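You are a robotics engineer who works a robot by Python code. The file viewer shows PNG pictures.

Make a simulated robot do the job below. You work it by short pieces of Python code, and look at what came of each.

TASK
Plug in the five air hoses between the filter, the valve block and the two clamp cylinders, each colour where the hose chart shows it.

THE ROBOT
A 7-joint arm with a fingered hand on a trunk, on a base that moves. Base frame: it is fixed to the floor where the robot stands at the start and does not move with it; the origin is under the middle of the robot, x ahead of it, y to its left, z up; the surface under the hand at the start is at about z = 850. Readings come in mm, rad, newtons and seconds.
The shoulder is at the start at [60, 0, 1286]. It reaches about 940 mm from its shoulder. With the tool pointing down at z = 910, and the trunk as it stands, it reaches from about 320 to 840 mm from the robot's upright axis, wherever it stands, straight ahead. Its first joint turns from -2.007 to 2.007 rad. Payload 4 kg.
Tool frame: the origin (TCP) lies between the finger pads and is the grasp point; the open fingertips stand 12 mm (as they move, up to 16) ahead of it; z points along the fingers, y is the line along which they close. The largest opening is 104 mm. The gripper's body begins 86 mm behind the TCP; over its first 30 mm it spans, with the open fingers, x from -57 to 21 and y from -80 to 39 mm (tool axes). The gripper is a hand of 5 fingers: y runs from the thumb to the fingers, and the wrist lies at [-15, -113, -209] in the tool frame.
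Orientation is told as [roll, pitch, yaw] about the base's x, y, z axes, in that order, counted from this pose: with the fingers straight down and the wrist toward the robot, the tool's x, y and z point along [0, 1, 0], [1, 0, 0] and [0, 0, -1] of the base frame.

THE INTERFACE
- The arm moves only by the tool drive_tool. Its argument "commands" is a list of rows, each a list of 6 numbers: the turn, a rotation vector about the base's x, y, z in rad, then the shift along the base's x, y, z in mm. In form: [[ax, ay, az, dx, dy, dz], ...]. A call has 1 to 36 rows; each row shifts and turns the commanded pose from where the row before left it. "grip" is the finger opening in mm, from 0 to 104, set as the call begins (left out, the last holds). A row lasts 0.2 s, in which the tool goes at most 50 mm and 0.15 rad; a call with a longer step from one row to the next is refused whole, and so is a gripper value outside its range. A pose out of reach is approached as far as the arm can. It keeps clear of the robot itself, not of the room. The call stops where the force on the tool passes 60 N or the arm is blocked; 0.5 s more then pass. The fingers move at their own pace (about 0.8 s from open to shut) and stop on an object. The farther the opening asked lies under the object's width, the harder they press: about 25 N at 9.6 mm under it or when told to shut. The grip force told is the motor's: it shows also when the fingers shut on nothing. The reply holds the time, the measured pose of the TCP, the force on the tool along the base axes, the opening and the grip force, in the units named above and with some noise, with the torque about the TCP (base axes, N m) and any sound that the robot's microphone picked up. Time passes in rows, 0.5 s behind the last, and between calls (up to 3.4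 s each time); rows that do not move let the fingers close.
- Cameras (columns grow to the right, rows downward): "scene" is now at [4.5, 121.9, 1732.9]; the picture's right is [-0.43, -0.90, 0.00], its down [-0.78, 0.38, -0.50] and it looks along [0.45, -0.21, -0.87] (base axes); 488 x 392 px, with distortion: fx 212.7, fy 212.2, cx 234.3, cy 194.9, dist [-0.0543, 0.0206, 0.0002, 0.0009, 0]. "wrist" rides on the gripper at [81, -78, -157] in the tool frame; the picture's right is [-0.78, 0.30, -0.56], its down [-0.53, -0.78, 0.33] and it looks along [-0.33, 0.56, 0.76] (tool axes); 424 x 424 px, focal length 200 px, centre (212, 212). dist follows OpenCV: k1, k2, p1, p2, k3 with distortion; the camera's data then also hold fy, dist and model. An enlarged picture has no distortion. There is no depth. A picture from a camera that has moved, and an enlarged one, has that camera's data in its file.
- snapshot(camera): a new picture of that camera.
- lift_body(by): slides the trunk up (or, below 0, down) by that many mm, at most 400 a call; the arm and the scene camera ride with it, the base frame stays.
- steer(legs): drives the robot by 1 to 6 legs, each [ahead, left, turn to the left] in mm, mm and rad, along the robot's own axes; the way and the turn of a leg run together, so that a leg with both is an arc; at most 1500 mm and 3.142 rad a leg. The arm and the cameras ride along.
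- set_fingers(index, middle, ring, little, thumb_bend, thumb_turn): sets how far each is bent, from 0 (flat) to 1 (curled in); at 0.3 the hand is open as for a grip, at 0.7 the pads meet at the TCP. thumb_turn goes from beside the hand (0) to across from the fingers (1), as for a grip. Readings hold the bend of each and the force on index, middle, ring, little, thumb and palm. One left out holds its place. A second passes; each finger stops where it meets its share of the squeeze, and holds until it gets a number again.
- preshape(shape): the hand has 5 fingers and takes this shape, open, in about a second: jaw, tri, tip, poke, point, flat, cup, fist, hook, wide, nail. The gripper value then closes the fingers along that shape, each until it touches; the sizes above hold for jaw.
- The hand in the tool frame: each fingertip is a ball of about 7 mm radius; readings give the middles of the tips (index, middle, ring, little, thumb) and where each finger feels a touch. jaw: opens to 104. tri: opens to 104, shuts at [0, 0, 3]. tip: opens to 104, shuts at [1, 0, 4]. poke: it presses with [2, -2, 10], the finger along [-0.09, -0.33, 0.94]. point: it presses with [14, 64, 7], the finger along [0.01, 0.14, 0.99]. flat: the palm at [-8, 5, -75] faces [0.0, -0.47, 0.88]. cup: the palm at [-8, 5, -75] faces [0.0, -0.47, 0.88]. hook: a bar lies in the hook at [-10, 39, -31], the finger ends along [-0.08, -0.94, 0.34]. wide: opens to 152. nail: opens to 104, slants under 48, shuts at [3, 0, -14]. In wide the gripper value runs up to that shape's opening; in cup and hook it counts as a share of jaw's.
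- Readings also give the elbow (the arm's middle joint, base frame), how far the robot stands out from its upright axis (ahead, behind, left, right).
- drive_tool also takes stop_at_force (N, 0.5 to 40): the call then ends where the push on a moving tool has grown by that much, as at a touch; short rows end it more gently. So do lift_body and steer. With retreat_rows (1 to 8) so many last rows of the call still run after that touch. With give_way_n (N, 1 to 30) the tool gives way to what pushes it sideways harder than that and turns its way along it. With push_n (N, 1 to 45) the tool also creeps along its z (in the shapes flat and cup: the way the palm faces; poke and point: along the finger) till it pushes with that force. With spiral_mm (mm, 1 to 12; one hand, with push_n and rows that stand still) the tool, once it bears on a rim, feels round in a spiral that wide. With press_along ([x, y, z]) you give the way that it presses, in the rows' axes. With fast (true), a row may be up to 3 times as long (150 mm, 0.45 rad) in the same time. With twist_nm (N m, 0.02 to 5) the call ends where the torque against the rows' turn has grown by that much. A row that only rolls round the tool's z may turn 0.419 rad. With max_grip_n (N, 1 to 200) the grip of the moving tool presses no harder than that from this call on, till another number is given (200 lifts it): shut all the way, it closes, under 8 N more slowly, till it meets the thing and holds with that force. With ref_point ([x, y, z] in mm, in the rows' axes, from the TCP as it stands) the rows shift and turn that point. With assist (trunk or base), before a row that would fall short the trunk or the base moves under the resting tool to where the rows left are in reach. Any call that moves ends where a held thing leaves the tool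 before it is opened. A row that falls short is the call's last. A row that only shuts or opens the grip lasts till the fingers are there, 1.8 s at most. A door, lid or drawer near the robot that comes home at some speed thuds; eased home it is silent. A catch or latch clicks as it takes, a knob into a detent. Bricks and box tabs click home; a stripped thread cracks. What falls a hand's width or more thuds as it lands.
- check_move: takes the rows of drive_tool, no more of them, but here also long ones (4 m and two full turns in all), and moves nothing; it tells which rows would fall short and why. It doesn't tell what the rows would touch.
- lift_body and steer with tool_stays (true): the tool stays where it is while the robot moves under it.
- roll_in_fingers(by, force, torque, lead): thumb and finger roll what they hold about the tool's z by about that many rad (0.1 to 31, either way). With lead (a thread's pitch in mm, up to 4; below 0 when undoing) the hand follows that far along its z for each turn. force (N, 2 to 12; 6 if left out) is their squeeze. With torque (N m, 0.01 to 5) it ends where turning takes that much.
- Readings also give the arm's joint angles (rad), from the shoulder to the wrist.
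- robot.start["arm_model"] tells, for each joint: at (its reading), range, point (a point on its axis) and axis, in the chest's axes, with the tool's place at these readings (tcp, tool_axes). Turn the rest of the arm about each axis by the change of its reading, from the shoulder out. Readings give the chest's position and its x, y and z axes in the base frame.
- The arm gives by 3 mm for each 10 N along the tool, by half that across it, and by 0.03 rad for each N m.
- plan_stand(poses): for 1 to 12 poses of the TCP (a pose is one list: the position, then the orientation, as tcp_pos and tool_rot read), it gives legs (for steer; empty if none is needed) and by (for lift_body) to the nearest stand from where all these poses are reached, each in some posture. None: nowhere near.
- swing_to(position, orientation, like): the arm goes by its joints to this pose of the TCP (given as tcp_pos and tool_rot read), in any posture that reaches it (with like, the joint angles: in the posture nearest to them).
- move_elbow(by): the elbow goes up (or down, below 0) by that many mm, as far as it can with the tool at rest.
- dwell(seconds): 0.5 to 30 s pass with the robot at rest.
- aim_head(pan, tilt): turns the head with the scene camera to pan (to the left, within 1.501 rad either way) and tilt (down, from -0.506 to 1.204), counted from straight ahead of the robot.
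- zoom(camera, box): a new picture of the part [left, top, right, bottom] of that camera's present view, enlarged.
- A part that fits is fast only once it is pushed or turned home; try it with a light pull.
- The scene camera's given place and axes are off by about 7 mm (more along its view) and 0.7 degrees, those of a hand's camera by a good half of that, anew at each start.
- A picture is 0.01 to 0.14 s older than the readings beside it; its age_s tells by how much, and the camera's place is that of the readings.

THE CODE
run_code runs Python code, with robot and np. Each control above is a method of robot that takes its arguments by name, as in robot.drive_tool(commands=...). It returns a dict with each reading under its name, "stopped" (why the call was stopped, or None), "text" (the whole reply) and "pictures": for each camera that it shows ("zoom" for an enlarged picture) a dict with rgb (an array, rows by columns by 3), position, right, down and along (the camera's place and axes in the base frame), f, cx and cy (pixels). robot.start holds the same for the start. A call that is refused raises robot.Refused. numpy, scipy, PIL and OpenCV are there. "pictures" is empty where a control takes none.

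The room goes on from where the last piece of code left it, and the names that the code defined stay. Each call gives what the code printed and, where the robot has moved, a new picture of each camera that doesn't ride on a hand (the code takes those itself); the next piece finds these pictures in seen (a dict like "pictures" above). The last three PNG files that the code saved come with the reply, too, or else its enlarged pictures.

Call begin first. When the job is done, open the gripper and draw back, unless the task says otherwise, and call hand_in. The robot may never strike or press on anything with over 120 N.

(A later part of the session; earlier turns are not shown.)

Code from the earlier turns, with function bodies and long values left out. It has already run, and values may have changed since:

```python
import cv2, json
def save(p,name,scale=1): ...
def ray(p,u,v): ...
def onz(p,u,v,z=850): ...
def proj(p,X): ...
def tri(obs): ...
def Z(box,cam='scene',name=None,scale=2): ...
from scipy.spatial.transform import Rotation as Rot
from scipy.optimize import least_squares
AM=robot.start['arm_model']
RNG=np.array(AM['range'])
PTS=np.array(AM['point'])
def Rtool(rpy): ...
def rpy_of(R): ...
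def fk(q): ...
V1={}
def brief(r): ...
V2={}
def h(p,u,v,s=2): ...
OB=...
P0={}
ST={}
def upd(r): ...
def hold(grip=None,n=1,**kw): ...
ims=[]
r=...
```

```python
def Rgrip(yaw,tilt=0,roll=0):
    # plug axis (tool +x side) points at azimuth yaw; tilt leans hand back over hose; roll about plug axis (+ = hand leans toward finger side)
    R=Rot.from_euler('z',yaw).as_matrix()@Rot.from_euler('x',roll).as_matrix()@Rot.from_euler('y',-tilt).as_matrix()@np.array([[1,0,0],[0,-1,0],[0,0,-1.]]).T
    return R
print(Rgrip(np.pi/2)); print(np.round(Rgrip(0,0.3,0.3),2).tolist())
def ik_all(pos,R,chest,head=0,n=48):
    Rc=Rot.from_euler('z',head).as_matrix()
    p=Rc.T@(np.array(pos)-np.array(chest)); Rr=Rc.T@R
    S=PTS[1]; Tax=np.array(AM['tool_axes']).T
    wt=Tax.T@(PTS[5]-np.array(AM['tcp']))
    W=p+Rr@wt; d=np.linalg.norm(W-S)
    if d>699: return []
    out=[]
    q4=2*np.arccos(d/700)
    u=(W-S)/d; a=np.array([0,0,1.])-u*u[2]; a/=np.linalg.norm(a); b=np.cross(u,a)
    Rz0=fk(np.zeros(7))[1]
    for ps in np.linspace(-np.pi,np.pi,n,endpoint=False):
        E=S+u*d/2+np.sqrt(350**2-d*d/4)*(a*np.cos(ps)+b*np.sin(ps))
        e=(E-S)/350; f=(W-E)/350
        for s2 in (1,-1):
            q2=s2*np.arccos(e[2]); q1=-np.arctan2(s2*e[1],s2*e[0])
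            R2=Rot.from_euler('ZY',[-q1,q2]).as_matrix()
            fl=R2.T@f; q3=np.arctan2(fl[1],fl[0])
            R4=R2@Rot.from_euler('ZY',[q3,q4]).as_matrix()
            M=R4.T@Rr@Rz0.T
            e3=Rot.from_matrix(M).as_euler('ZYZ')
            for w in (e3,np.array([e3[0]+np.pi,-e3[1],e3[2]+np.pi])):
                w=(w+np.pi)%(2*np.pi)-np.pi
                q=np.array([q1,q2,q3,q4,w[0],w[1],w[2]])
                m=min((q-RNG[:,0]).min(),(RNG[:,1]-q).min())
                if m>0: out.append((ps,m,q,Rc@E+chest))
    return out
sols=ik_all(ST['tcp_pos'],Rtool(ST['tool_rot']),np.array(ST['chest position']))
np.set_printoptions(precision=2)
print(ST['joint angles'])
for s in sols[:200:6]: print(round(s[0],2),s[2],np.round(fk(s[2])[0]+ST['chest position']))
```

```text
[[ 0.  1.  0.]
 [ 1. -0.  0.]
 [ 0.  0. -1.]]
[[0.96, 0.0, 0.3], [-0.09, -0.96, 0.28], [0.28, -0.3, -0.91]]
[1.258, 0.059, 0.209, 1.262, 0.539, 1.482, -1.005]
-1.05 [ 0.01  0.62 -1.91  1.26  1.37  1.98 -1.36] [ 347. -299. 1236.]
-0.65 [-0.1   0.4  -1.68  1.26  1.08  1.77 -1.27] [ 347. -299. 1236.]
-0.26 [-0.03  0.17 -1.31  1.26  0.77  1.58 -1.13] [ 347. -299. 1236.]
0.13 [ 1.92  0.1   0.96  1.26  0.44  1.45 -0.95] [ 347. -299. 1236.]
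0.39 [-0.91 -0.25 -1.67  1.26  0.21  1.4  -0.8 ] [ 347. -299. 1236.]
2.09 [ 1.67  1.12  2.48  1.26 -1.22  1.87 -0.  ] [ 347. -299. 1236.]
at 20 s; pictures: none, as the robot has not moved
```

```python
D=np.radians
def rep(name,pos,R,chest,head=0):
    s=[x for x in ik_all(pos,R,np.array(chest,float),head,36) if abs(x[0])<1.3 and x[2][1]>0]
    if not s: print(name,'none'); return
    for sg in (1,-1):
        t=[x for x in s if x[2][5]*sg>0]
        if t:
            b=max(t,key=lambda x:min(x[1],0.5)-0.1*abs(x[0]))
            print(f"{name:10s} sg{sg:+d} psi[{min(x[0] for x in t):.1f},{max(x[0] for x in t):.1f}] best psi {b[0]:.2f} m {b[1]:.2f}",b[2],np.round(b[3]))
for ch in ([0,0,1286],[0,0,1130],[0,-200,1200]):
    print(ch)
    rep('pickL red',[499,195,862],Rgrip(D(90),D(12)),ch)
    rep('pickL blue',[376,261,862],Rgrip(D(90),D(12)),ch)
    rep('ins D',[620,-72,900],Rgrip(0,D(12)),ch)
    rep('ins F',[612,234,905],Rgrip(0,D(12),D(25)),ch)
    rep('ins RL',[630,-367,893],Rgrip(0,D(12)),ch)
    rep('pickR red',[481,-466,862],Rgrip(D(-90),D(12)),ch)
    rep('pickR grn',[430,-590,862],Rgrip(D(-90),D(12)),ch)
    rep('pick blk',[356,320,862],Rgrip(D(180),D(12),D(-15)),ch)
    rep('pick yel',[850,-475,862],Rgrip(D(90),D(0),D(-15)),ch)
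```

```text
[0, 0, 1286]
pickL red  sg+1 psi[-1.2,1.2] best psi 0.87 m 0.15 [ 0.27  1.45  0.71  1.86 -2.71  0.82  2.42] [ 394.  -93. 1328.]
pickL red  sg-1 psi[-1.2,1.2] best psi 0.00 m 0.79 [-0.4   1.2  -0.    1.86  0.14 -0.6   0.32] [ 360.  126. 1412.]
pickL blue sg+1 psi[-0.3,1.2] best psi 0.00 m 0.17 [-0.78  1.21 -0.    2.05 -2.69  0.78 -2.72] [ 291.  231. 1411.]
pickL blue sg-1 psi[-1.2,1.2] best psi 0.00 m 0.60 [-0.78  1.21 -0.    2.05  0.45 -0.78  0.42] [ 291.  231. 1411.]
ins D      sg+1 psi[-1.2,1.2] best psi -0.35 m 0.56 [-0.31  1.26 -0.34  1.39 -0.68  0.57  2.45] [ 377.  103. 1392.]
ins D      sg-1 psi[-1.2,1.2] best psi 0.00 m 0.85 [-0.08  1.23 -0.    1.39  2.01 -0.75 -0.47] [ 388.   27. 1405.]
ins F      sg+1 psi[-1.2,1.2] best psi 0.00 m 0.52 [-0.47  1.23  0.    1.21 -0.43  0.69  2.48] [ 353.  150. 1404.]
ins F      sg-1 psi[-1.2,1.2] best psi 0.35 m 0.61 [-0.26  1.26  0.35  1.21  2.25 -0.81 -0.43] [ 381.   87. 1392.]
ins RL     sg+1 psi[-1.2,1.2] best psi 0.00 m 0.83 [ 0.46  1.36  0.    1.06 -1.17  0.53  2.17] [ 366. -152. 1359.]
ins RL     sg-1 psi[-1.2,1.2] best psi 0.00 m 0.89 [ 0.46  1.36  0.    1.06  1.97 -0.53 -0.97] [ 366. -152. 1359.]
pickR red none
pickR grn none
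pick blk   sg+1 psi[-1.2,1.2] best psi 0.87 m 0.70 [ 0.19  1.54  0.69  1.68  0.71  0.3  -2.3 ] [ 403.  -65. 1296.]
pick blk   sg-1 psi[-1.2,1.2] best psi 0.00 m 0.97 [-0.42  1.32  0.    1.68 -1.47 -0.91  0.43] [ 369.  138. 1374.]
pick yel none
[0, 0, 1130]
pickL red  sg+1 psi[-1.2,1.2] best psi 0.52 m 0.53 [ 0.19  0.88  0.69  2.06 -2.33  0.58  2.43] [ 325.  -51. 1352.]
pickL red  sg-1 psi[-1.2,1.2] best psi 0.00 m 0.59 [-0.4   0.73 -0.    2.06  0.25 -0.33  0.2 ] [ 274.   90. 1392.]
pickL blue sg+1 psi[-1.2,1.2] best psi 0.70 m 0.38 [ 0.02  0.95  0.88  2.27 -2.25  0.97  2.61] [ 344.   -4. 1334.]
pickL blue sg-1 psi[-1.2,1.2] best psi 0.00 m 0.38 [-0.78  0.66 -0.    2.27  0.69 -0.5   0.13] [ 212.  152. 1406.]
ins D      sg+1 psi[-1.2,1.2] best psi 0.00 m 0.60 [-0.08  0.86 -0.    1.53 -0.94  0.86  2.4 ] [ 324.   22. 1358.]
ins D      sg-1 psi[-1.2,1.2] best psi 0.00 m 0.66 [-0.08  0.86 -0.    1.53  2.2  -0.86 -0.74] [ 324.   22. 1358.]
ins F      sg+1 psi[-1.2,1.2] best psi 0.00 m 0.64 [-0.47  0.91  0.    1.31 -0.35  0.9   2.36] [ 305.  125. 1346.]
ins F      sg-1 psi[-1.2,1.2] best psi 0.52 m 0.65 [-0.1   1.01  0.63  1.31  2.21 -1.09 -0.48] [ 353.   30. 1318.]
ins RL     sg+1 psi[-1.2,1.2] best psi 0.00 m 1.12 [ 0.46  1.02  0.    1.22 -0.92  0.62  1.88] [ 327. -132. 1313.]
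ins RL     sg-1 psi[-1.2,1.2] best psi 0.00 m 0.65 [ 0.46  1.02  0.    1.22  2.22 -0.62 -1.26] [ 327. -132. 1313.]
pickR red  sg+1 psi[-1.2,1.2] best psi -0.17 m 0.38 [ 0.61  1.41 -0.18  0.52 -0.36  1.63  2.6 ] [ 343. -197. 1185.]
pickR red  sg-1 psi[-1.2,1.2] best psi 0.17 m 0.33 [ 0.7   1.41  0.18  0.52  2.45 -1.67 -0.47] [ 324. -222. 1185.]
pickR grn none
pick blk   sg+1 psi[-1.2,1.2] best psi 0.00 m 0.56 [-0.42  0.87  0.    1.92  1.51  0.9  -2.44] [ 304.  109. 1356.]
pick blk   sg-1 psi[-1.2,1.2] best psi 0.00 m 0.73 [-0.42  0.87  0.    1.92 -1.64 -0.9   0.7 ] [ 304.  109. 1356.]
pick yel none
[0, -200, 1200]
pickL red  sg+1 psi[-1.2,1.2] best psi 0.35 m 0.51 [-0.52  1.1   0.38  1.6  -1.97  0.58  2.49] [ 330.  -44. 1358.]
pickL red  sg-1 psi[-1.2,1.2] best psi 0.00 m 1.05 [-0.8   1.06  0.    1.6   1.24 -0.34 -0.45] [ 271.   19. 1373.]
pickL blue sg+1 psi[-1.2,1.2] best psi 0.87 m 0.54 [-0.48  1.31  0.86  1.66 -2.08  1.09  2.46] [ 360.  -45. 1291.]
pickL blue sg-1 psi[-1.2,1.2] best psi 0.00 m 0.85 [-1.1   1.03  0.    1.66  1.48 -0.48 -0.42] [ 195.   69. 1380.]
ins D      sg+1 psi[-1.2,1.2] best psi -0.17 m 0.51 [-0.56  1.13 -0.19  1.26 -0.59  1.    2.49] [ 327.  -32. 1350.]
ins D      sg-1 psi[-1.2,1.2] best psi 0.00 m 0.50 [-0.45  1.12 -0.    1.26  2.36 -1.06 -0.56] [ 343.  -64. 1354.]
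ins F      sg+1 psi[-1.2,1.2] best psi -0.17 m 0.53 [-0.79  1.39 -0.18  0.56 -0.11  1.22  2.47] [ 302.   45. 1263.]
ins F      sg-1 psi[-1.2,1.2] best psi 0.52 m 0.53 [-0.6   1.42  0.53  0.56  2.31 -1.31 -0.49] [ 345.   -4. 1251.]
ins RL     sg+1 psi[-1.2,1.2] best psi 0.00 m 0.57 [ 0.1   1.05 -0.    1.44 -1.11  0.71  2.43] [ 362. -231. 1373.]
ins RL     sg-1 psi[-1.2,1.2] best psi 0.00 m 0.83 [ 0.1   1.05 -0.    1.44  2.03 -0.71 -0.71] [ 362. -231. 1373.]
pickR red  sg+1 psi[-1.2,1.2] best psi -1.05 m 0.51 [-0.11  1.5  -1.01  1.14  0.62  1.42  2.49] [ 406. -160. 1223.]
pickR red  sg-1 psi[-1.2,1.2] best psi 0.52 m 0.49 [ 0.65  1.31  0.53  1.14  2.28 -1.52  0.13] [ 328. -405. 1290.]
pickR grn  sg+1 psi[-1.2,0.2] best psi -0.70 m 0.49 [ 0.26  1.39 -0.69  1.07  0.19  1.26  2.51] [ 392. -289. 1265.]
pickR grn  sg-1 psi[-1.2,1.2] best psi 0.35 m 0.56 [ 0.78  1.3   0.35  1.07  2.3  -1.43 -0.13] [ 298. -437. 1295.]
pick blk   sg+1 psi[-1.2,1.2] best psi 0.00 m 0.80 [-0.79  1.2   0.    1.41  1.68  0.74 -2.2 ] [ 289.   32. 1328.]
pick blk   sg-1 psi[-1.2,1.2] best psi 0.00 m 1.17 [-0.79  1.2   0.    1.41 -1.46 -0.74  0.94] [ 289.   32. 1328.]
pick yel none
at 20 s; pictures: none, as the robot has not moved
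```

```python
import datetime
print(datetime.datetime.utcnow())
r=upd(robot.preshape(shape='tri')); 
r=upd(robot.lift_body(by=220,tool_stays=True)); brief(r)
def best_q(pos,R,psi=0.0,sg=-1):
    s=[x for x in ik_all(pos,R,np.array(ST['chest position']),ST['robot x, y, heading'][2],72) if x[2][1]>0 and x[2][5]*sg>0]
    if not s: return None
    return min(s,key=lambda x:abs(x[0]-psi))
pos=[470,-60,1150]; R=Rgrip(D(90),0,D(-10))
b=best_q(pos,R); print(b)
q1=np.array(ST['joint angles'])
for s in np.linspace(0,1,9):
    f=fk(q1+(b[2]-q1)*s); print(np.round(f[0]+ST['chest position']),np.round(f[2][5]+ST['chest position']))
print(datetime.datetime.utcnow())
```

```text
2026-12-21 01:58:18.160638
t:24.7 | stopped:None | tcp_pos:[348.5, -298.8, 1235.4] | tool_rot:[0.001, 0.001, -0.001] | force:[0.3, 0.4, -1.3] | ft_torque:[0.02, 0.0, 0.0] | width:98.6 | grip_force:0.1 | finger forces:[0.0, 0.0, 0.0, 0.0, 0.1, 0.0] | joint angles:[1.246, 0.099, 0.195, 1.855, 0.67, 0.955, -1.388] | elbow:[72.4, -33.1, 1574.9] | robot x, y, heading:[2.8, 0.3, 0.002] | chest position:[2.4, -0.3, 1226.8]
(np.float64(0.0), np.float64(0.36085316761868447), array([ 0.28,  0.05,  0.  ,  2.28, -1.64, -0.2 ,  1.45]), array([  77.39,   -4.42, 1576.52]))
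[ 349. -299. 1236.] [ 236. -314. 1445.]
[ 334. -297. 1203.] [ 261. -288. 1430.]
[ 331. -303. 1186.] [ 282. -260. 1416.]
[ 346. -307. 1181.] [ 300. -230. 1401.]
[ 377. -300. 1181.] [ 312. -199. 1388.]
[ 418. -272. 1183.] [ 321. -167. 1374.]
[ 456. -219. 1180.] [ 325. -136. 1361.]
[ 477. -145. 1169.] [ 326. -105. 1349.]
[ 470.  -61. 1150.] [ 322.  -76. 1336.]
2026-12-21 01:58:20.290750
at 25 s; pictures: scene
```

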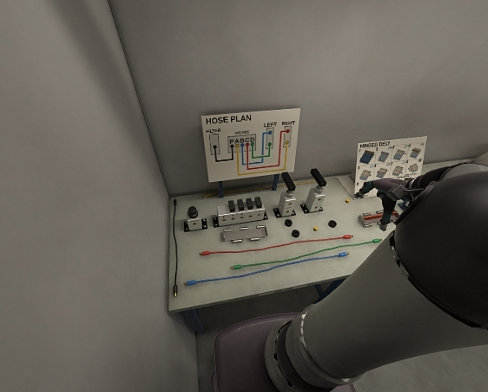

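```python
pos=[490,-40,1030]; R=Rgrip(D(90),0,0)
b=best_q(pos,R); print(b)
q1=np.array(ST['joint angles'])
for s in np.linspace(0,1,7):
    f=fk(q1+(b[2]-q1)*s); print(np.round(f[0]+ST['chest position']))
r=upd(robot.swing_to(position=pos,orientation=list(map(float,rpy_of(R))),like=list(map(float,b[2])))); brief(r)
w=robot.snapshot(camera='wrist')['pictures']['wrist']; save(w,'a.png',2)
print({k:v for k,v in w.items() if k!='rgb'}); print(w['right'].tolist())
```

```text
(np.float64(0.0), np.float64(0.46035267728538454), array([ 0.18,  0.44, -0.  ,  2.19, -0.7 , -0.16,  0.55]), array([ 207.35,  -25.41, 1544.13]))
[ 349. -299. 1236.]
[ 360. -285. 1182.]
[ 379. -269. 1140.]
[ 409. -245. 1106.]
[ 446. -202. 1078.]
[ 478. -134. 1053.]
[ 490.  -41. 1030.]
t:27.6 | stopped:None | tcp_pos:[490.8, -39.6, 1029.2] | tool_rot:[0.001, 0.006, 0.001] | force:[0.3, 0.3, 0.2] | ft_torque:[0.01, 0.02, 0.03] | width:98.6 | grip_force:0.1 | finger forces:[0.0, 0.0, 0.0, 0.1, 0.0, 0.0] | joint angles:[0.195, 0.438, 0.026, 2.185, -0.684, -0.15, 0.532] | elbow:[204.6, -28.4, 1543.6] | robot x, y, heading:[2.8, 0.3, 0.002] | chest position:[1.0, 1.1, 1226.0]
{'position': array([ 413.8,   41.4, 1187.5]), 'right': array([ 0.3 , -0.78,  0.55]), 'down': array([-0.78, -0.53, -0.33]), 'along': array([ 0.55, -0.33, -0.76]), 'f': 199.5, 'cx': 212.0, 'cy': 212.0, 'age_s': 0.028}
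[0.299, -0.7767, 0.5543]
at 28 s; pictures: scene, a.png
```

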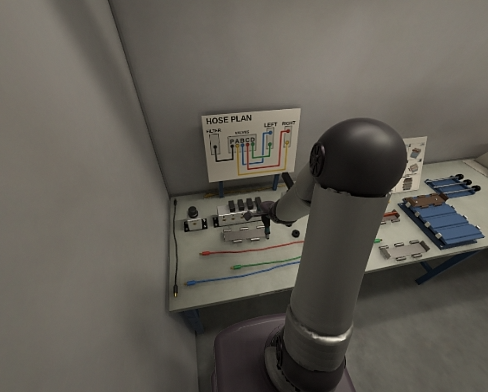

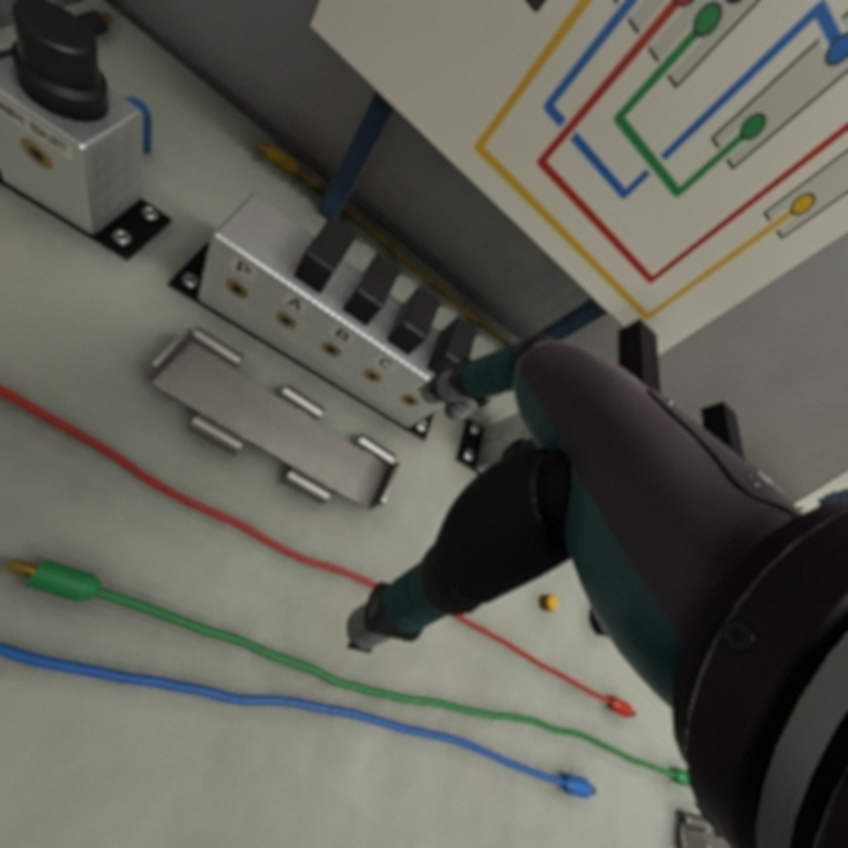

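```python
def cur(): return np.array(ST['tcp_pos'],float),Rtool(ST['tool_rot'])
def rows_to(p0,Ra,p1,Rb,step=35,ang=0.1,nmin=1):
    rv=Rot.from_matrix(Rb@Ra.T).as_rotvec(); d=np.array(p1,float)-p0
    n=int(max(nmin,np.ceil(np.linalg.norm(d)/step),np.ceil(np.linalg.norm(rv)/ang)))
    return [[float(x) for x in np.r_[rv/n,d/n]]]*n
def path(wps,step=35,ang=0.1,check=True,settle=1,quiet=True,**kw):
    p0,Ra=cur(); rows=[]
    for p1,Rb in wps:
        p1=p0 if p1 is None else np.array(p1,float); Rb=Ra if Rb is None else Rb
        rows+=rows_to(p0,Ra,p1,Rb,step,ang); p0,Ra=p1,Rb
    rows+=[[0]*6]*settle
    for i in range(0,len(rows),36):
        r=upd(robot.drive_tool(commands=rows[i:i+36],**kw))
        if r['stopped']: print('STOPPED',r['stopped']); brief(r); return r
    e=np.linalg.norm(cur()[0]-p0); ea=np.linalg.norm(Rot.from_matrix(cur()[1]@Ra.T).as_rotvec())
    if e>4 or ea>0.03: print('off by',round(e,1),round(ea,3)); brief(r)
    elif not quiet: brief(r)
    return r
def go(p=None,R=None,**kw): return path([(p,R)],**kw)
def zoom_at(cam,X,base=None,times=6):
    base=base or robot.snapshot(camera=cam)['pictures'][cam]
    u,v=proj(base,X); H,W=base['rgb'].shape[:2]
    if (np.array(X)-base['position'])@base['along']<20 or not(8<u<W-8 and 8<v<H-8): return None
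    w,hh=W/times/2,H/times/2
    u=np.clip(u,w,W-w); v=np.clip(v,hh,H-hh)
    return Z([u-w,v-hh,u+w,v+hh],cam)
def crop(p,X,half=60,sc=2):
    u,v=proj(p,X); M=np.array([[sc,0,-sc*(u-half)],[0,sc,-sc*(v-half)]],float)
    return cv2.warpAffine(p['rgb'],M,(2*half*sc,2*half*sc),flags=cv2.INTER_CUBIC)
PORTS=['F','P','A','B','C','D','LU','LL','RU','RL']
ims=[]
for k in ['F','P','B','D']:
    z=zoom_at('wrist',P0[k],w); print(z['rgb'].shape,z['f']); ims.append(crop(z,P0[k],80))
save(np.hstack(ims),'a.png')
```

```text
(424, 424, 3) 1196.5
(424, 424, 3) 1196.5
(424, 424, 3) 1196.5
(424, 424, 3) 1196.5
at 28 s; pictures: a.png
```

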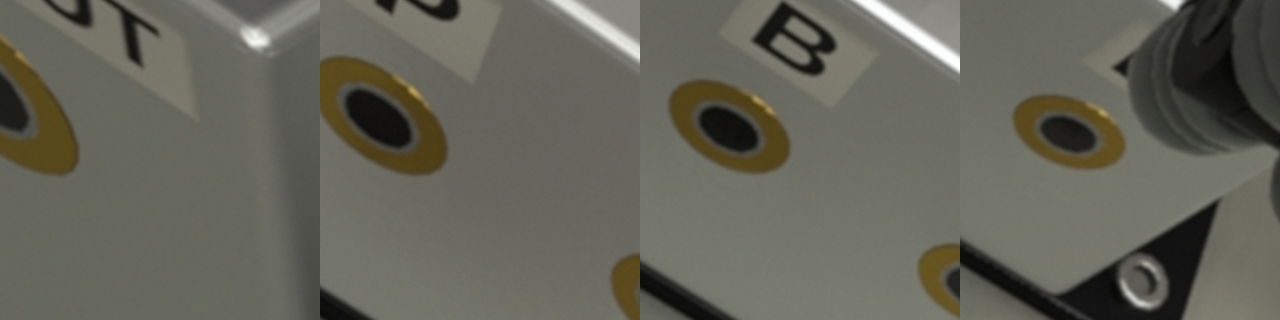

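```python
def find_ring(p,X,tol=22):
    im=p['rgb'].astype(float); im=cv2.GaussianBlur(im,(0,0),0.8)
    sat=(im[...,0]-im[...,2])/(im[...,0]+im[...,2]+10)
    m=((sat>0.25)&(im[...,0]>im[...,1]*1.02)).astype(np.uint8)
    cs,hi=cv2.findContours(m,cv2.RETR_CCOMP,cv2.CHAIN_APPROX_NONE)
    uv=proj(p,X); dist=(np.array(X)-p['position'])@p['along']; s=p['f']/dist
    best=None
    for i,c in enumerate(cs):
        if hi[0][i][3]>=0 or hi[0][i][2]<0 or len(c)<25: continue
        if c.min()<1 or c[:,0,0].max()>m.shape[1]-2 or c[:,0,1].max()>m.shape[0]-2: continue
        hull=cv2.convexHull(c); A=cv2.contourArea(hull)
        (u,v),(a,b),an=cv2.fitEllipse(c)
        if abs(A/(np.pi*a*b/4)-1)>0.06 or cv2.contourArea(c)/A<0.92: continue
        if not 13<max(a,b)/s<28: continue
        e=np.hypot(u-uv[0],v-uv[1])/s
        if e<tol and (best is None or e<best[0]): best=(e,u,v,max(a,b)/s)
    return best
CAL=[]
def nob(p): return {k:v for k,v in p.items() if k!='rgb'}
def sight(cam,keys=None,Pm=None):
    Pm=Pm or P0
    base=robot.snapshot(camera=cam)['pictures'][cam]; got=[]
    for k in keys or PORTS:
        z=zoom_at(cam,Pm[k],base)
        if z is None: continue
        b=find_ring(z,Pm[k])
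        if b: CAL.append((cam,k,nob(z),b[1],b[2],ST['t'])); got.append(f"{k}({b[0]:.0f})")
    print(cam,got)
sight('wrist'); sight('scene')
for pos,az,tilt,roll in [([500,60,1010],90,0,-15),([500,130,1010],125,0,-10),([480,-30,1000],140,0,-20),([500,-120,1020],90,15,-20)]:
    r=go(pos,Rgrip(D(az),D(tilt),D(roll)),settle=3); print(r['tcp_pos'],r['joint angles'],r['elbow']); sight('wrist')
```

```text
wrist ['P(15)', 'A(13)', 'B(12)', 'C(10)', 'D(9)']
scene ['F(1)', 'P(1)', 'A(1)', 'B(1)']
[496.6, 61.2, 1009.9] [-0.454, 0.586, -0.312, 2.323, 0.075, -0.637, 0.19] [233.2, 86.6, 1516.0]
wrist ['F(15)', 'P(10)', 'A(9)', 'B(8)', 'C(7)']
[500.5, 126.3, 1010.8] [-0.106, 0.578, -0.023, 2.162, -0.855, -0.513, 0.426] [249.4, 22.7, 1520.1]
wrist ['F(13)', 'P(9)', 'C(6)', 'D(5)', 'LL(4)']
off by 4.2 0.009
t:34.2 | stopped:None | tcp_pos:[483.3, -27.4, 1000.0] | tool_rot:[0.005, -0.35, 0.878] | force:[-0.4, 0.6, 0.2] | ft_torque:[0.01, 0.01, 0.0] | width:98.6 | grip_force:0.0 | finger forces:[0.1, 0.1, 0.0, 0.1, 0.0, 0.0] | joint angles:[0.354, 0.754, -0.173, 2.023, -1.567, -1.075, 0.449] | elbow:[286.8, -82.8, 1482.8] | robot x, y, heading:[2.8, 0.3, 0.002] | chest position:[1.1, -0.4, 1227.2]
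  >> mean force: [-0.15, -0.33, 0.21]
  >> joints allow a turn about the tool's z of: [5.061, -4.712]
[483.3, -27.4, 1000.0] [0.354, 0.754, -0.173, 2.023, -1.567, -1.075, 0.449] [286.8, -82.8, 1482.8]
wrist ['F(17)', 'P(14)', 'A(13)', 'B(12)', 'LU(8)', 'LL(7)']
[501.7, -120.0, 1020.9] [0.457, 0.674, -0.18, 2.159, -1.04, -0.925, 0.672] [254.1, -93.2, 1501.0]
wrist ['P(19)', 'A(17)', 'B(15)', 'C(14)', 'D(13)']
at 37 s; pictures: scene, 109_zoom.png, 110_zoom.png, 111_zoom.png
```

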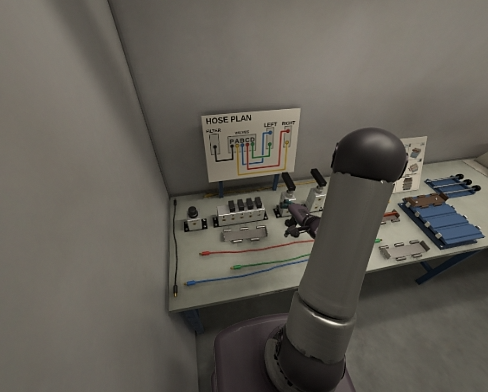

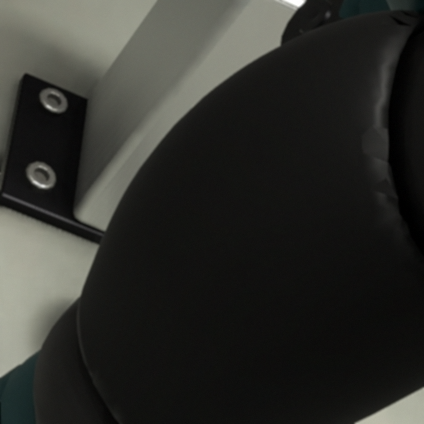

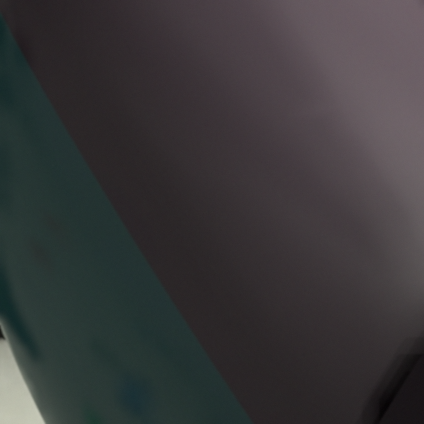

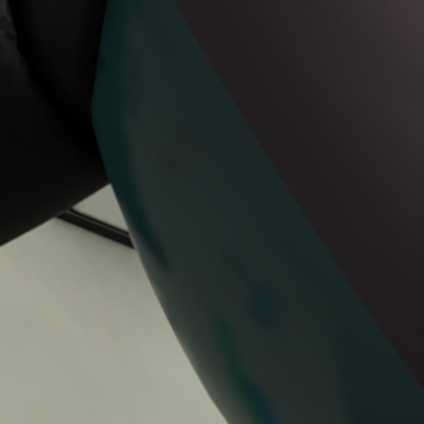

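```python
def blank(): save(np.zeros((8,8,3),np.uint8),'a.png')
for pos,az,tilt,roll in [([510,-290,1010],90,0,-20),([500,-420,1020],90,0,-15),([500,-330,1000],135,0,-20),([500,-230,1040],130,-15,-10),([470,-280,1050],55,10,-25),([470,-120,1060],50,10,-25),([450,60,1060],55,15,-20),([400,-100,1130],100,0,-15)]:
    r=go(pos,Rgrip(D(az),D(tilt),D(roll)),settle=1); a=r['tcp_pos']; r=upd(robot.dwell(seconds=1.0)); print(pos,a,r['tcp_pos'],r['joint angles'],r['elbow']); sight('wrist')
    if pos[1] in(-420,60): sight('scene')
blank()
```

```text
[510, -290, 1010] [508.6, -292.8, 1011.3] [508.7, -292.5, 1011.2] [0.588, 0.798, -0.326, 1.881, -1.155, -0.913, 0.663] [270.6, -140.1, 1470.6]
wrist ['D(20)', 'LU(12)', 'LL(12)', 'RU(9)', 'RL(8)']
[500, -420, 1020] [500.7, -418.0, 1018.1] [501.1, -418.4, 1018.1] [0.726, 0.942, -0.421, 1.491, -1.482, -0.976, 1.011] [272.5, -187.2, 1432.2]
wrist ['LU(19)', 'LL(18)', 'RU(13)', 'RL(12)']
scene ['F(1)', 'P(1)', 'A(1)', 'B(1)', 'C(1)', 'LU(1)', 'LL(1)', 'RU(2)', 'RL(2)']
[500, -330, 1000] [499.4, -329.8, 999.5] [499.5, -329.8, 999.6] [0.752, 1.105, -0.37, 1.237, -1.838, -1.487, 0.775] [288.7, -215.4, 1381.3]
wrist ['P(11)', 'A(13)', 'B(16)', 'C(18)', 'D(18)', 'LU(13)', 'LL(13)']
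[500, -230, 1040] [498.7, -230.8, 1038.6] [498.7, -230.8, 1038.6] [0.464, 0.686, -0.394, 1.857, -1.634, -1.0, 0.492] [258.1, -98.0, 1493.1]
wrist ['A(21)', 'B(19)', 'C(17)', 'D(16)', 'LU(11)', 'LL(11)']
[470, -280, 1050] [471.9, -279.5, 1049.6] [472.1, -279.5, 1049.4] [0.482, 0.613, -0.311, 2.213, -0.459, -0.841, 0.524] [242.2, -91.7, 1511.2]
wrist ['LU(11)', 'LL(11)', 'RU(8)', 'RL(8)']
[470, -120, 1060] [467.5, -120.1, 1060.4] [467.5, -120.2, 1060.4] [-0.051, 0.473, -0.223, 2.461, 0.401, -0.859, 0.188] [218.5, 10.8, 1538.9]
wrist ['C(12)', 'D(10)', 'LU(7)', 'LL(7)']
[450, 60, 1060] [451.0, 61.0, 1058.6] [451.2, 60.7, 1058.6] [-0.452, 0.421, 0.01, 2.468, 0.977, -0.873, 0.04] [191.6, 61.8, 1546.4]
wrist ['P(8)', 'A(7)', 'B(6)', 'C(6)', 'D(6)', 'LU(7)', 'LL(6)']
scene ['F(1)', 'P(1)']
[400, -100, 1130] [398.9, -100.4, 1132.2] [398.9, -100.4, 1132.2] [0.34, 0.023, -0.337, 2.433, -1.555, -0.642, 0.942] [69.4, -1.7, 1575.8]
wrist ['F(20)', 'P(16)', 'A(15)', 'B(13)', 'C(12)', 'D(12)', 'LU(9)', 'LL(9)']
at 62 s; pictures: scene, a.png
```

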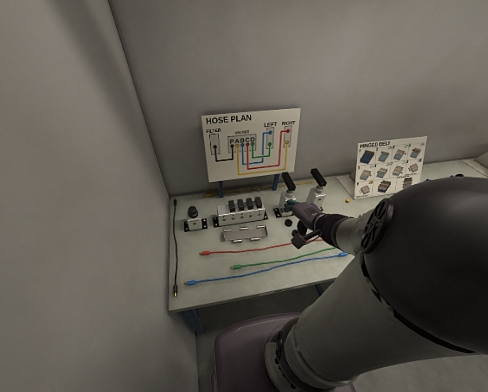

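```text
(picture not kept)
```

```python
for k in PORTS:
    for p,u,v in OB[k]: CAL.append(('scene',k,nob(p),u,v,0))
def corr(p,c):
    M=np.array([p['right'],p['down'],p['along']],float).T
    U,_,Vt=np.linalg.svd(M); M=U@Vt
    M2=M@Rot.from_rotvec(c[:3]).as_matrix()
    q=dict(p); q['position']=np.array(p['position'])+M@c[3:6]; q['right'],q['down'],q['along']=M2.T
    if len(c)>6 and c[6]!=0:
        q['f']=p['f']*(1+c[6])
        if 'fy' in p: q['fy']=p['fy']*(1+c[6])
    return q
def ba(usef=True):
    def res(x):
        C={'wrist':x[:7].copy(),'scene':x[7:14].copy()}; P=dict(zip(PORTS,x[14:].reshape(-1,3))); out=[]
        if not usef: C['wrist'][6]=0;C['scene'][6]=0
        for cam,k,p,u,v,t in CAL:
            q=corr(p,C[cam]); d=(P[k]-q['position'])@q['along']
            out+=list((proj(q,P[k])-[u,v])*d/q['f']/(0.4 if cam=='wrist' else 0.8))
        out+=list(x[:3]/0.007)+list(x[3:6]/4)+[x[6]/0.005]+list(x[7:10]/0.012)+list(x[10:13]/7)+[x[13]/0.005]
        return np.array(out)
    x0=np.r_[np.zeros(14),np.concatenate([P0[k] for k in PORTS])]
    s=least_squares(res,x0,loss='soft_l1',x_scale=np.r_[[.005]*3,[3]*3,.005,[.005]*3,[3]*3,.005,[1]*30])
    return s
np.set_printoptions(precision=4)
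for uf in (False,True):
    s=ba(uf); print('cost',s.cost,len(CAL)); print(s.x[:7],s.x[7:14])
    sd=np.sqrt(np.diag(np.linalg.inv(s.jac.T@s.jac))); print('sd',sd[:17])
    for k,X in zip(PORTS,s.x[14:].reshape(-1,3)): print(k,np.round(X,1),np.round(X-P0[k],1))
    rr=s.fun[:2*len(CAL)].reshape(-1,2); print('rms',np.sqrt((rr**2).mean()))
    if not uf: s0=s
print([(CAL[i][0],CAL[i][1],CAL[i][5],np.round(rr[i],1).tolist()) for i in range(len(CAL)) if np.abs(rr[i]).max()>2.5])
np.set_printoptions(precision=2)
```

```text
cost 506.8214763873867 106
[-0.0059  0.0005  0.0054  4.1257  2.9978  3.8027 -0.    ] [-0.0077 -0.0002 -0.0046 -2.2417 -3.5149 -1.46   -0.    ]
sd [0.0009 0.0009 0.0005 0.4292 0.5229 0.4051 0.005  0.0018 0.0016 0.0008
 1.5922 1.7934 1.0309 0.005  0.6092 0.4375 0.759 ]
F [618.7 235.8 906. ] [-8.5  2.2  3.6]
P [625.3 100.3 900.3] [-7.6  3.5  3.6]
A [626.7  58.2 900.7] [-7.5  3.8  4. ]
B [628.6  16.3 900.5] [-6.8  4.   3.2]
C [630.1 -25.8 900.8] [-6.2  4.   2.9]
D [631.5 -67.7 901.3] [-6.6  4.4  3.6]
LU [ 637.3 -213.4  951.3] [-4.3  4.5  1.7]
LL [ 637.4 -213.3  891.5] [-4.9  4.2  2.3]
RU [ 642.5 -362.5  951.8] [-4.6  5.4  2.2]
RL [ 642.4 -362.3  892.4] [-3.6  4.2  1.3]
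rms 11.493857521887728
cost 506.4573204173885 106
[-0.0059  0.0008  0.0053  4.0087  2.9974  4.4399 -0.002 ] [-0.0077 -0.0002 -0.0046 -2.2442 -3.5339 -1.6675  0.0002]
sd [0.0009 0.001  0.0006 0.4528 0.5258 0.8731 0.0024 0.0018 0.0017 0.0008
 1.6745 1.7951 3.6113 0.0039 0.6233 0.4492 0.7721]
F [618.6 235.8 906.1] [-8.6  2.1  3.6]
P [625.3 100.3 900.4] [-7.6  3.5  3.6]
A [626.6  58.2 900.7] [-7.6  3.8  4. ]
B [628.6  16.3 900.5] [-6.9  4.   3.2]
C [630.  -25.8 900.8] [-6.3  4.   2.9]
D [631.5 -67.7 901.3] [-6.6  4.4  3.6]
LU [ 637.3 -213.5  951.3] [-4.3  4.5  1.7]
LL [ 637.3 -213.4  891.5] [-4.9  4.2  2.3]
RU [ 642.5 -362.5  951.8] [-4.6  5.4  2.2]
RL [ 642.4 -362.3  892.3] [-3.7  4.2  1.2]
rms 11.473171094956502
[('wrist', 'P', 36.7, [1.6, 3.3]), ('wrist', 'A', 36.7, [1.2, 3.5]), ('wrist', 'B', 36.7, [1.5, 3.7]), ('wrist', 'C', 36.7, [1.7, 3.9]), ('wrist', 'D', 36.7, [2.1, 3.8]), ('wrist', 'P', 45.6, [-43.2, -65.9]), ('wrist', 'A', 45.6, [-44.9, -69.0]), ('wrist', 'B', 45.6, [-46.0, -70.7]), ('wrist', 'C', 45.6, [-47.4, -73.4])]
at 62 s; pictures: none, as the robot has not moved
```

```python
CAL=[c for i,c in enumerate(CAL) if not (np.abs(rr[i]).max()>10 or (c[0]=='wrist' and c[5]==36.7))]
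np.set_printoptions(precision=4)
s=ba(False); print('cost',s.cost,len(CAL)); print(s.x[:7],s.x[7:14])
rr=s.fun[:2*len(CAL)].reshape(-1,2); print('rms',np.sqrt((rr**2).mean()))
np.set_printoptions(precision=2)
CC={'wrist':s.x[:6],'scene':s.x[7:13]}
PP=dict(zip(PORTS,s.x[14:].reshape(-1,3)))
for k in PORTS: print(k,np.round(PP[k],1))
A=np.array([PP[k] for k in PORTS]); cf=np.polyfit(A[:,1],A[:,0],1); print(cf.tolist(), A[:,0]-np.polyval(cf,A[:,1]))
AZ0=-np.arctan(cf[0]); print('az0',AZ0,np.degrees(AZ0))
def S(cam): return corr(robot.snapshot(camera=cam)['pictures'][cam],CC[cam])|{'cam':cam}
def ZA(cam,X,times=6,name=None,scale=2):
    base=S(cam); z=zoom_at(cam,X,base,times)
    if z is None: print('not in view',cam); return None
    z=corr(z,CC[cam])|{'cam':cam}
    if name: save(z,name,scale)
    return z
for k in ['tabBL','post1','post2','vbase','yel1tip','blk1tip','chartBR','solA','vTL','Larm_f']:
    print(k,tri([(corr(p,CC['scene']),u,v) for p,u,v in OB[k]]))
go([440,90,960],Rgrip(D(90),D(10),0),grip=40,settle=3,quiet=False)
za=ZA('wrist',[419,75,858],4,'a.png')
zb=ZA('scene',[419,75,858],6,'b.png')
save(S('wrist'),'c.png',2)
```

```text
cost 28.18007083782182 97
[-0.0074  0.0012  0.0056  3.6252  2.8768  4.2586  0.    ] [-0.0079 -0.0004 -0.0046 -1.7908 -3.346  -0.8403  0.    ]
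rms 0.5712946393299685
F [619.  235.5 905.2]
P [624.9  99.9 900.1]
A [626.5  57.9 900.2]
B [628.2  15.9 900.2]
C [629.9 -26.  900.3]
D [631.7 -68.1 900.5]
LU [ 637.3 -213.7  950.7]
LL [ 637.2 -213.6  891.1]
RU [ 642.5 -362.6  951.2]
RL [ 642.4 -362.5  891.8]
[-0.03881981226959532, 628.6978787351625] [-0.57  0.09  0.    0.17  0.2   0.32  0.31  0.19 -0.32 -0.4 ]
az0 0.038800329683709604 2.223095134592729
tabBL (array([854.5 , 368.89, 851.69]), [0.3, 0.3])
post1 (array([811.53, 102.95, 851.77]), [0.2, 0.2])
post2 (array([ 823.59, -195.7 ,  852.48]), [0.4, 0.4])
vbase (array([624.13, 150.35, 849.3 ]), [0.2, 0.2])
yel1tip (array([825.05, 190.01, 860.2 ]), [0.7, 0.7])
blk1tip (array([833.23, 341.43, 859.51]), [0.1, 0.1])
chartBR (array([ 784.29, -269.29, 1015.15]), [0.3, 0.3])
solA (array([634.51,  68.91, 968.57]), [0.7, 0.7])
vTL (array([626.87, 122.78, 936.16]), [0.1, 0.1])
Larm_f (array([ 653.08, -200.62, 1042.48]), [0.1, 0.1])
t:64.9 | stopped:None | tcp_pos:[439.9, 88.9, 961.0] | tool_rot:[0.17, 0.009, 0.003] | force:[-0.8, -0.3, 0.5] | ft_torque:[0.02, 0.01, 0.0] | width:40.2 | grip_force:0.0 | finger forces:[0.1, 0.1, 0.0, 0.1, 0.0, 0.0] | joint angles:[-0.253, 0.632, -0.122, 2.328, -0.22, -0.485, 0.464] | elbow:[261.9, 50.8, 1510.7] | robot x, y, heading:[2.8, 0.3, 0.002] | chest position:[1.0, 1.6, 1225.8]
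  >> mean force: [0.05, -0.07, -0.15]
  >> joints allow a turn about the tool's z of: [3.84, -5.934]
at 65 s; pictures: scene, a.png, b.png, c.png
```

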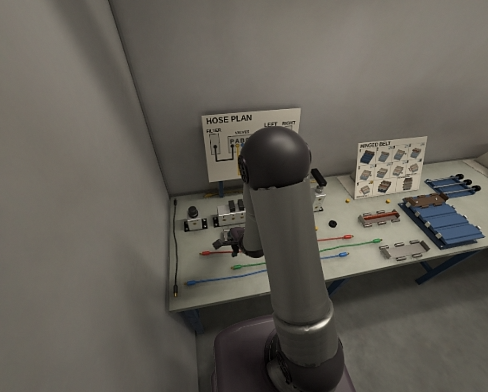

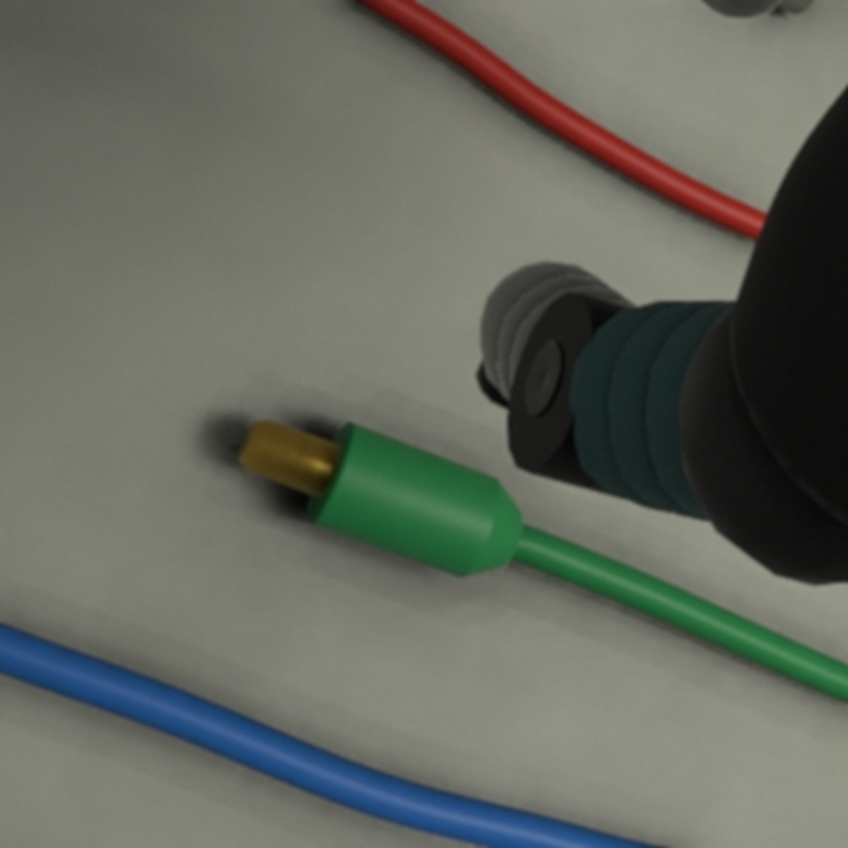

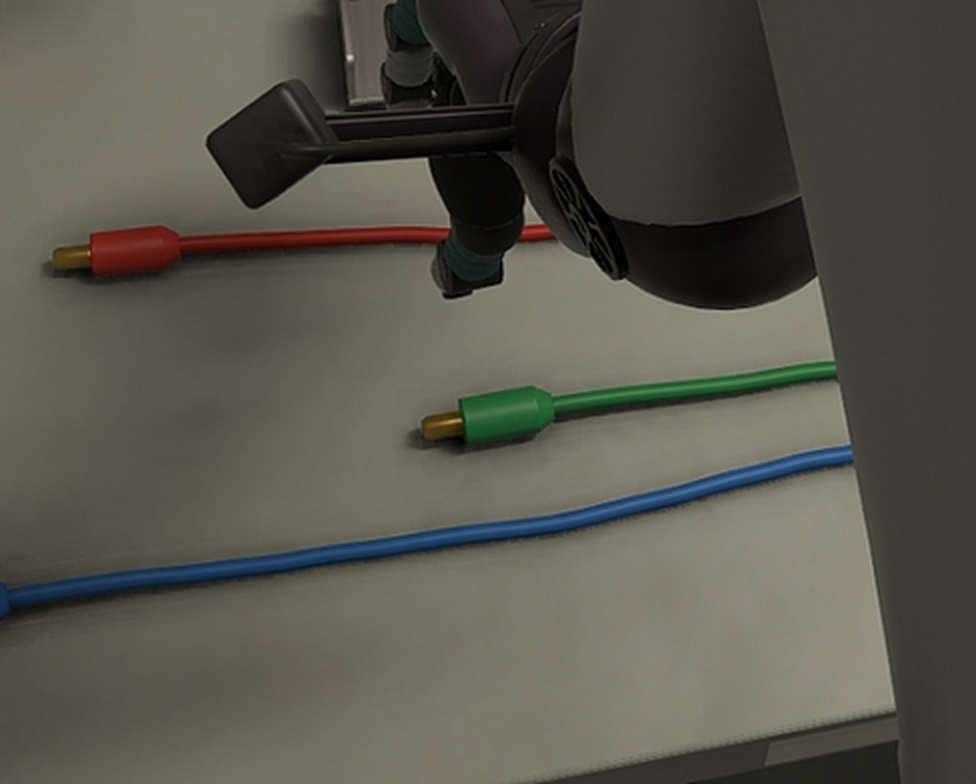

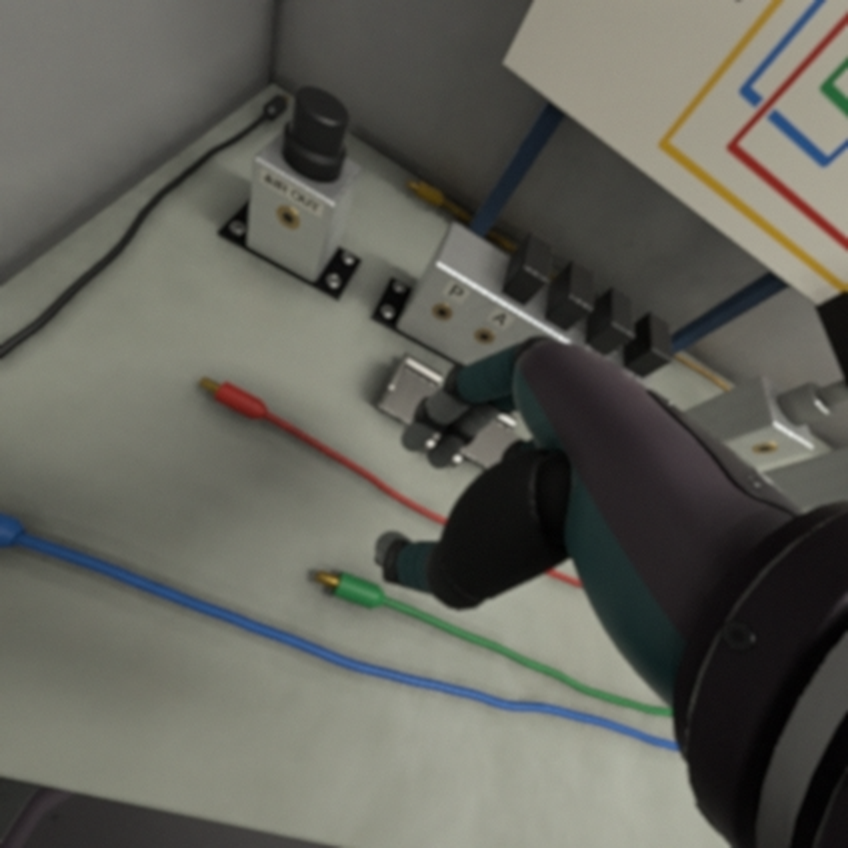

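```python
def T(*obs):
    X,e=tri([h(*o) for o in obs]); return X,e
tip,e1=T((za,246,443),(zb,421,428)); rear,e2=T((za,519,544),(zb,553,406)); fr,e3=T((za,330,472),(zb,463,421)); sh,e4=T((za,481,527),(zb,536,409))
print(tip,e1,fr,e3,sh,e4,rear,e2)
print('stem',np.linalg.norm(tip-fr),'body',np.linalg.norm(sh-fr),'cone',np.linalg.norm(rear-sh))
d=np.linalg.norm(fr-za['position']); print('dia',np.hypot(351-309,423-521)/2/za['f']*((fr-za['position'])@za['along']),'stem dia',55/2/za['f']*((fr-za['position'])@za['along']))
PROF=dict(Ls=16,rs=4,Lb=26,rb=8,Lc=32,rc=4.5)
def circ(c,a,r,n=24):
    a=a/np.linalg.norm(a); b=np.cross(a,[0.01,0.02,1.]); b/=np.linalg.norm(b); cc=np.cross(a,b)
    return [c+r*(np.cos(t)*b+np.sin(t)*cc) for t in np.linspace(0,2*np.pi,n,endpoint=False)]
def sil(p,F,a):
    P=PROF
    stem=circ(F,a,P['rs'])+circ(F+a*(P['Ls']-2),a,P['rs'])+circ(F+a*P['Ls'],a,P['rs']-1.7)
    body=circ(F,a,P['rb'])+circ(F-a*P['Lb'],a,P['rb'])+circ(F-a*P['Lc'],a,P['rc'])
    return [cv2.convexHull(np.array([proj(p,X) for X in s],np.float32))[:,0] for s in (stem,body)]
def overlay(p,F,a,sc=2,pts=()):
    im=cv2.resize(p['rgb'],None,fx=sc,fy=sc,interpolation=cv2.INTER_CUBIC)
    if F is not None:
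        for s in sil(p,F,a): cv2.polylines(im,[np.round(((s+0.5)*sc-0.5)*16).astype(np.int32)],True,(255,0,255),1,cv2.LINE_AA,4)
    for X in pts:
        u,v=(proj(p,X)+0.5)*sc-0.5; cv2.drawMarker(im,(int(round(u)),int(round(v))),(0,255,255),cv2.MARKER_CROSS,12,1)
    return im
ax=(tip-rear)/np.linalg.norm(tip-rear); print(ax,np.degrees(np.arctan2(ax[1],ax[0])))
save(overlay(za,fr,ax)[350:650,180:600],'a.png',2); save(overlay(zb,fr,ax)[340:500,380:620],'b.png',3)
```

```text
[405.09 101.08 864.17] [0.2, 0.2] [406.59  86.51 861.33] [0.6, 0.6] [408.09  60.28 859.62] [0.3, 0.3] [407.49  54.24 861.8 ] [0.1, 0.1]
stem 14.92310673887476 body 26.329330458685433 cone 6.4534799682756265
dia 16.598279574467902 stem dia 8.562167752803397
[-0.05  1.    0.05] 92.93229923893648
at 65 s; pictures: a.png, b.png
```

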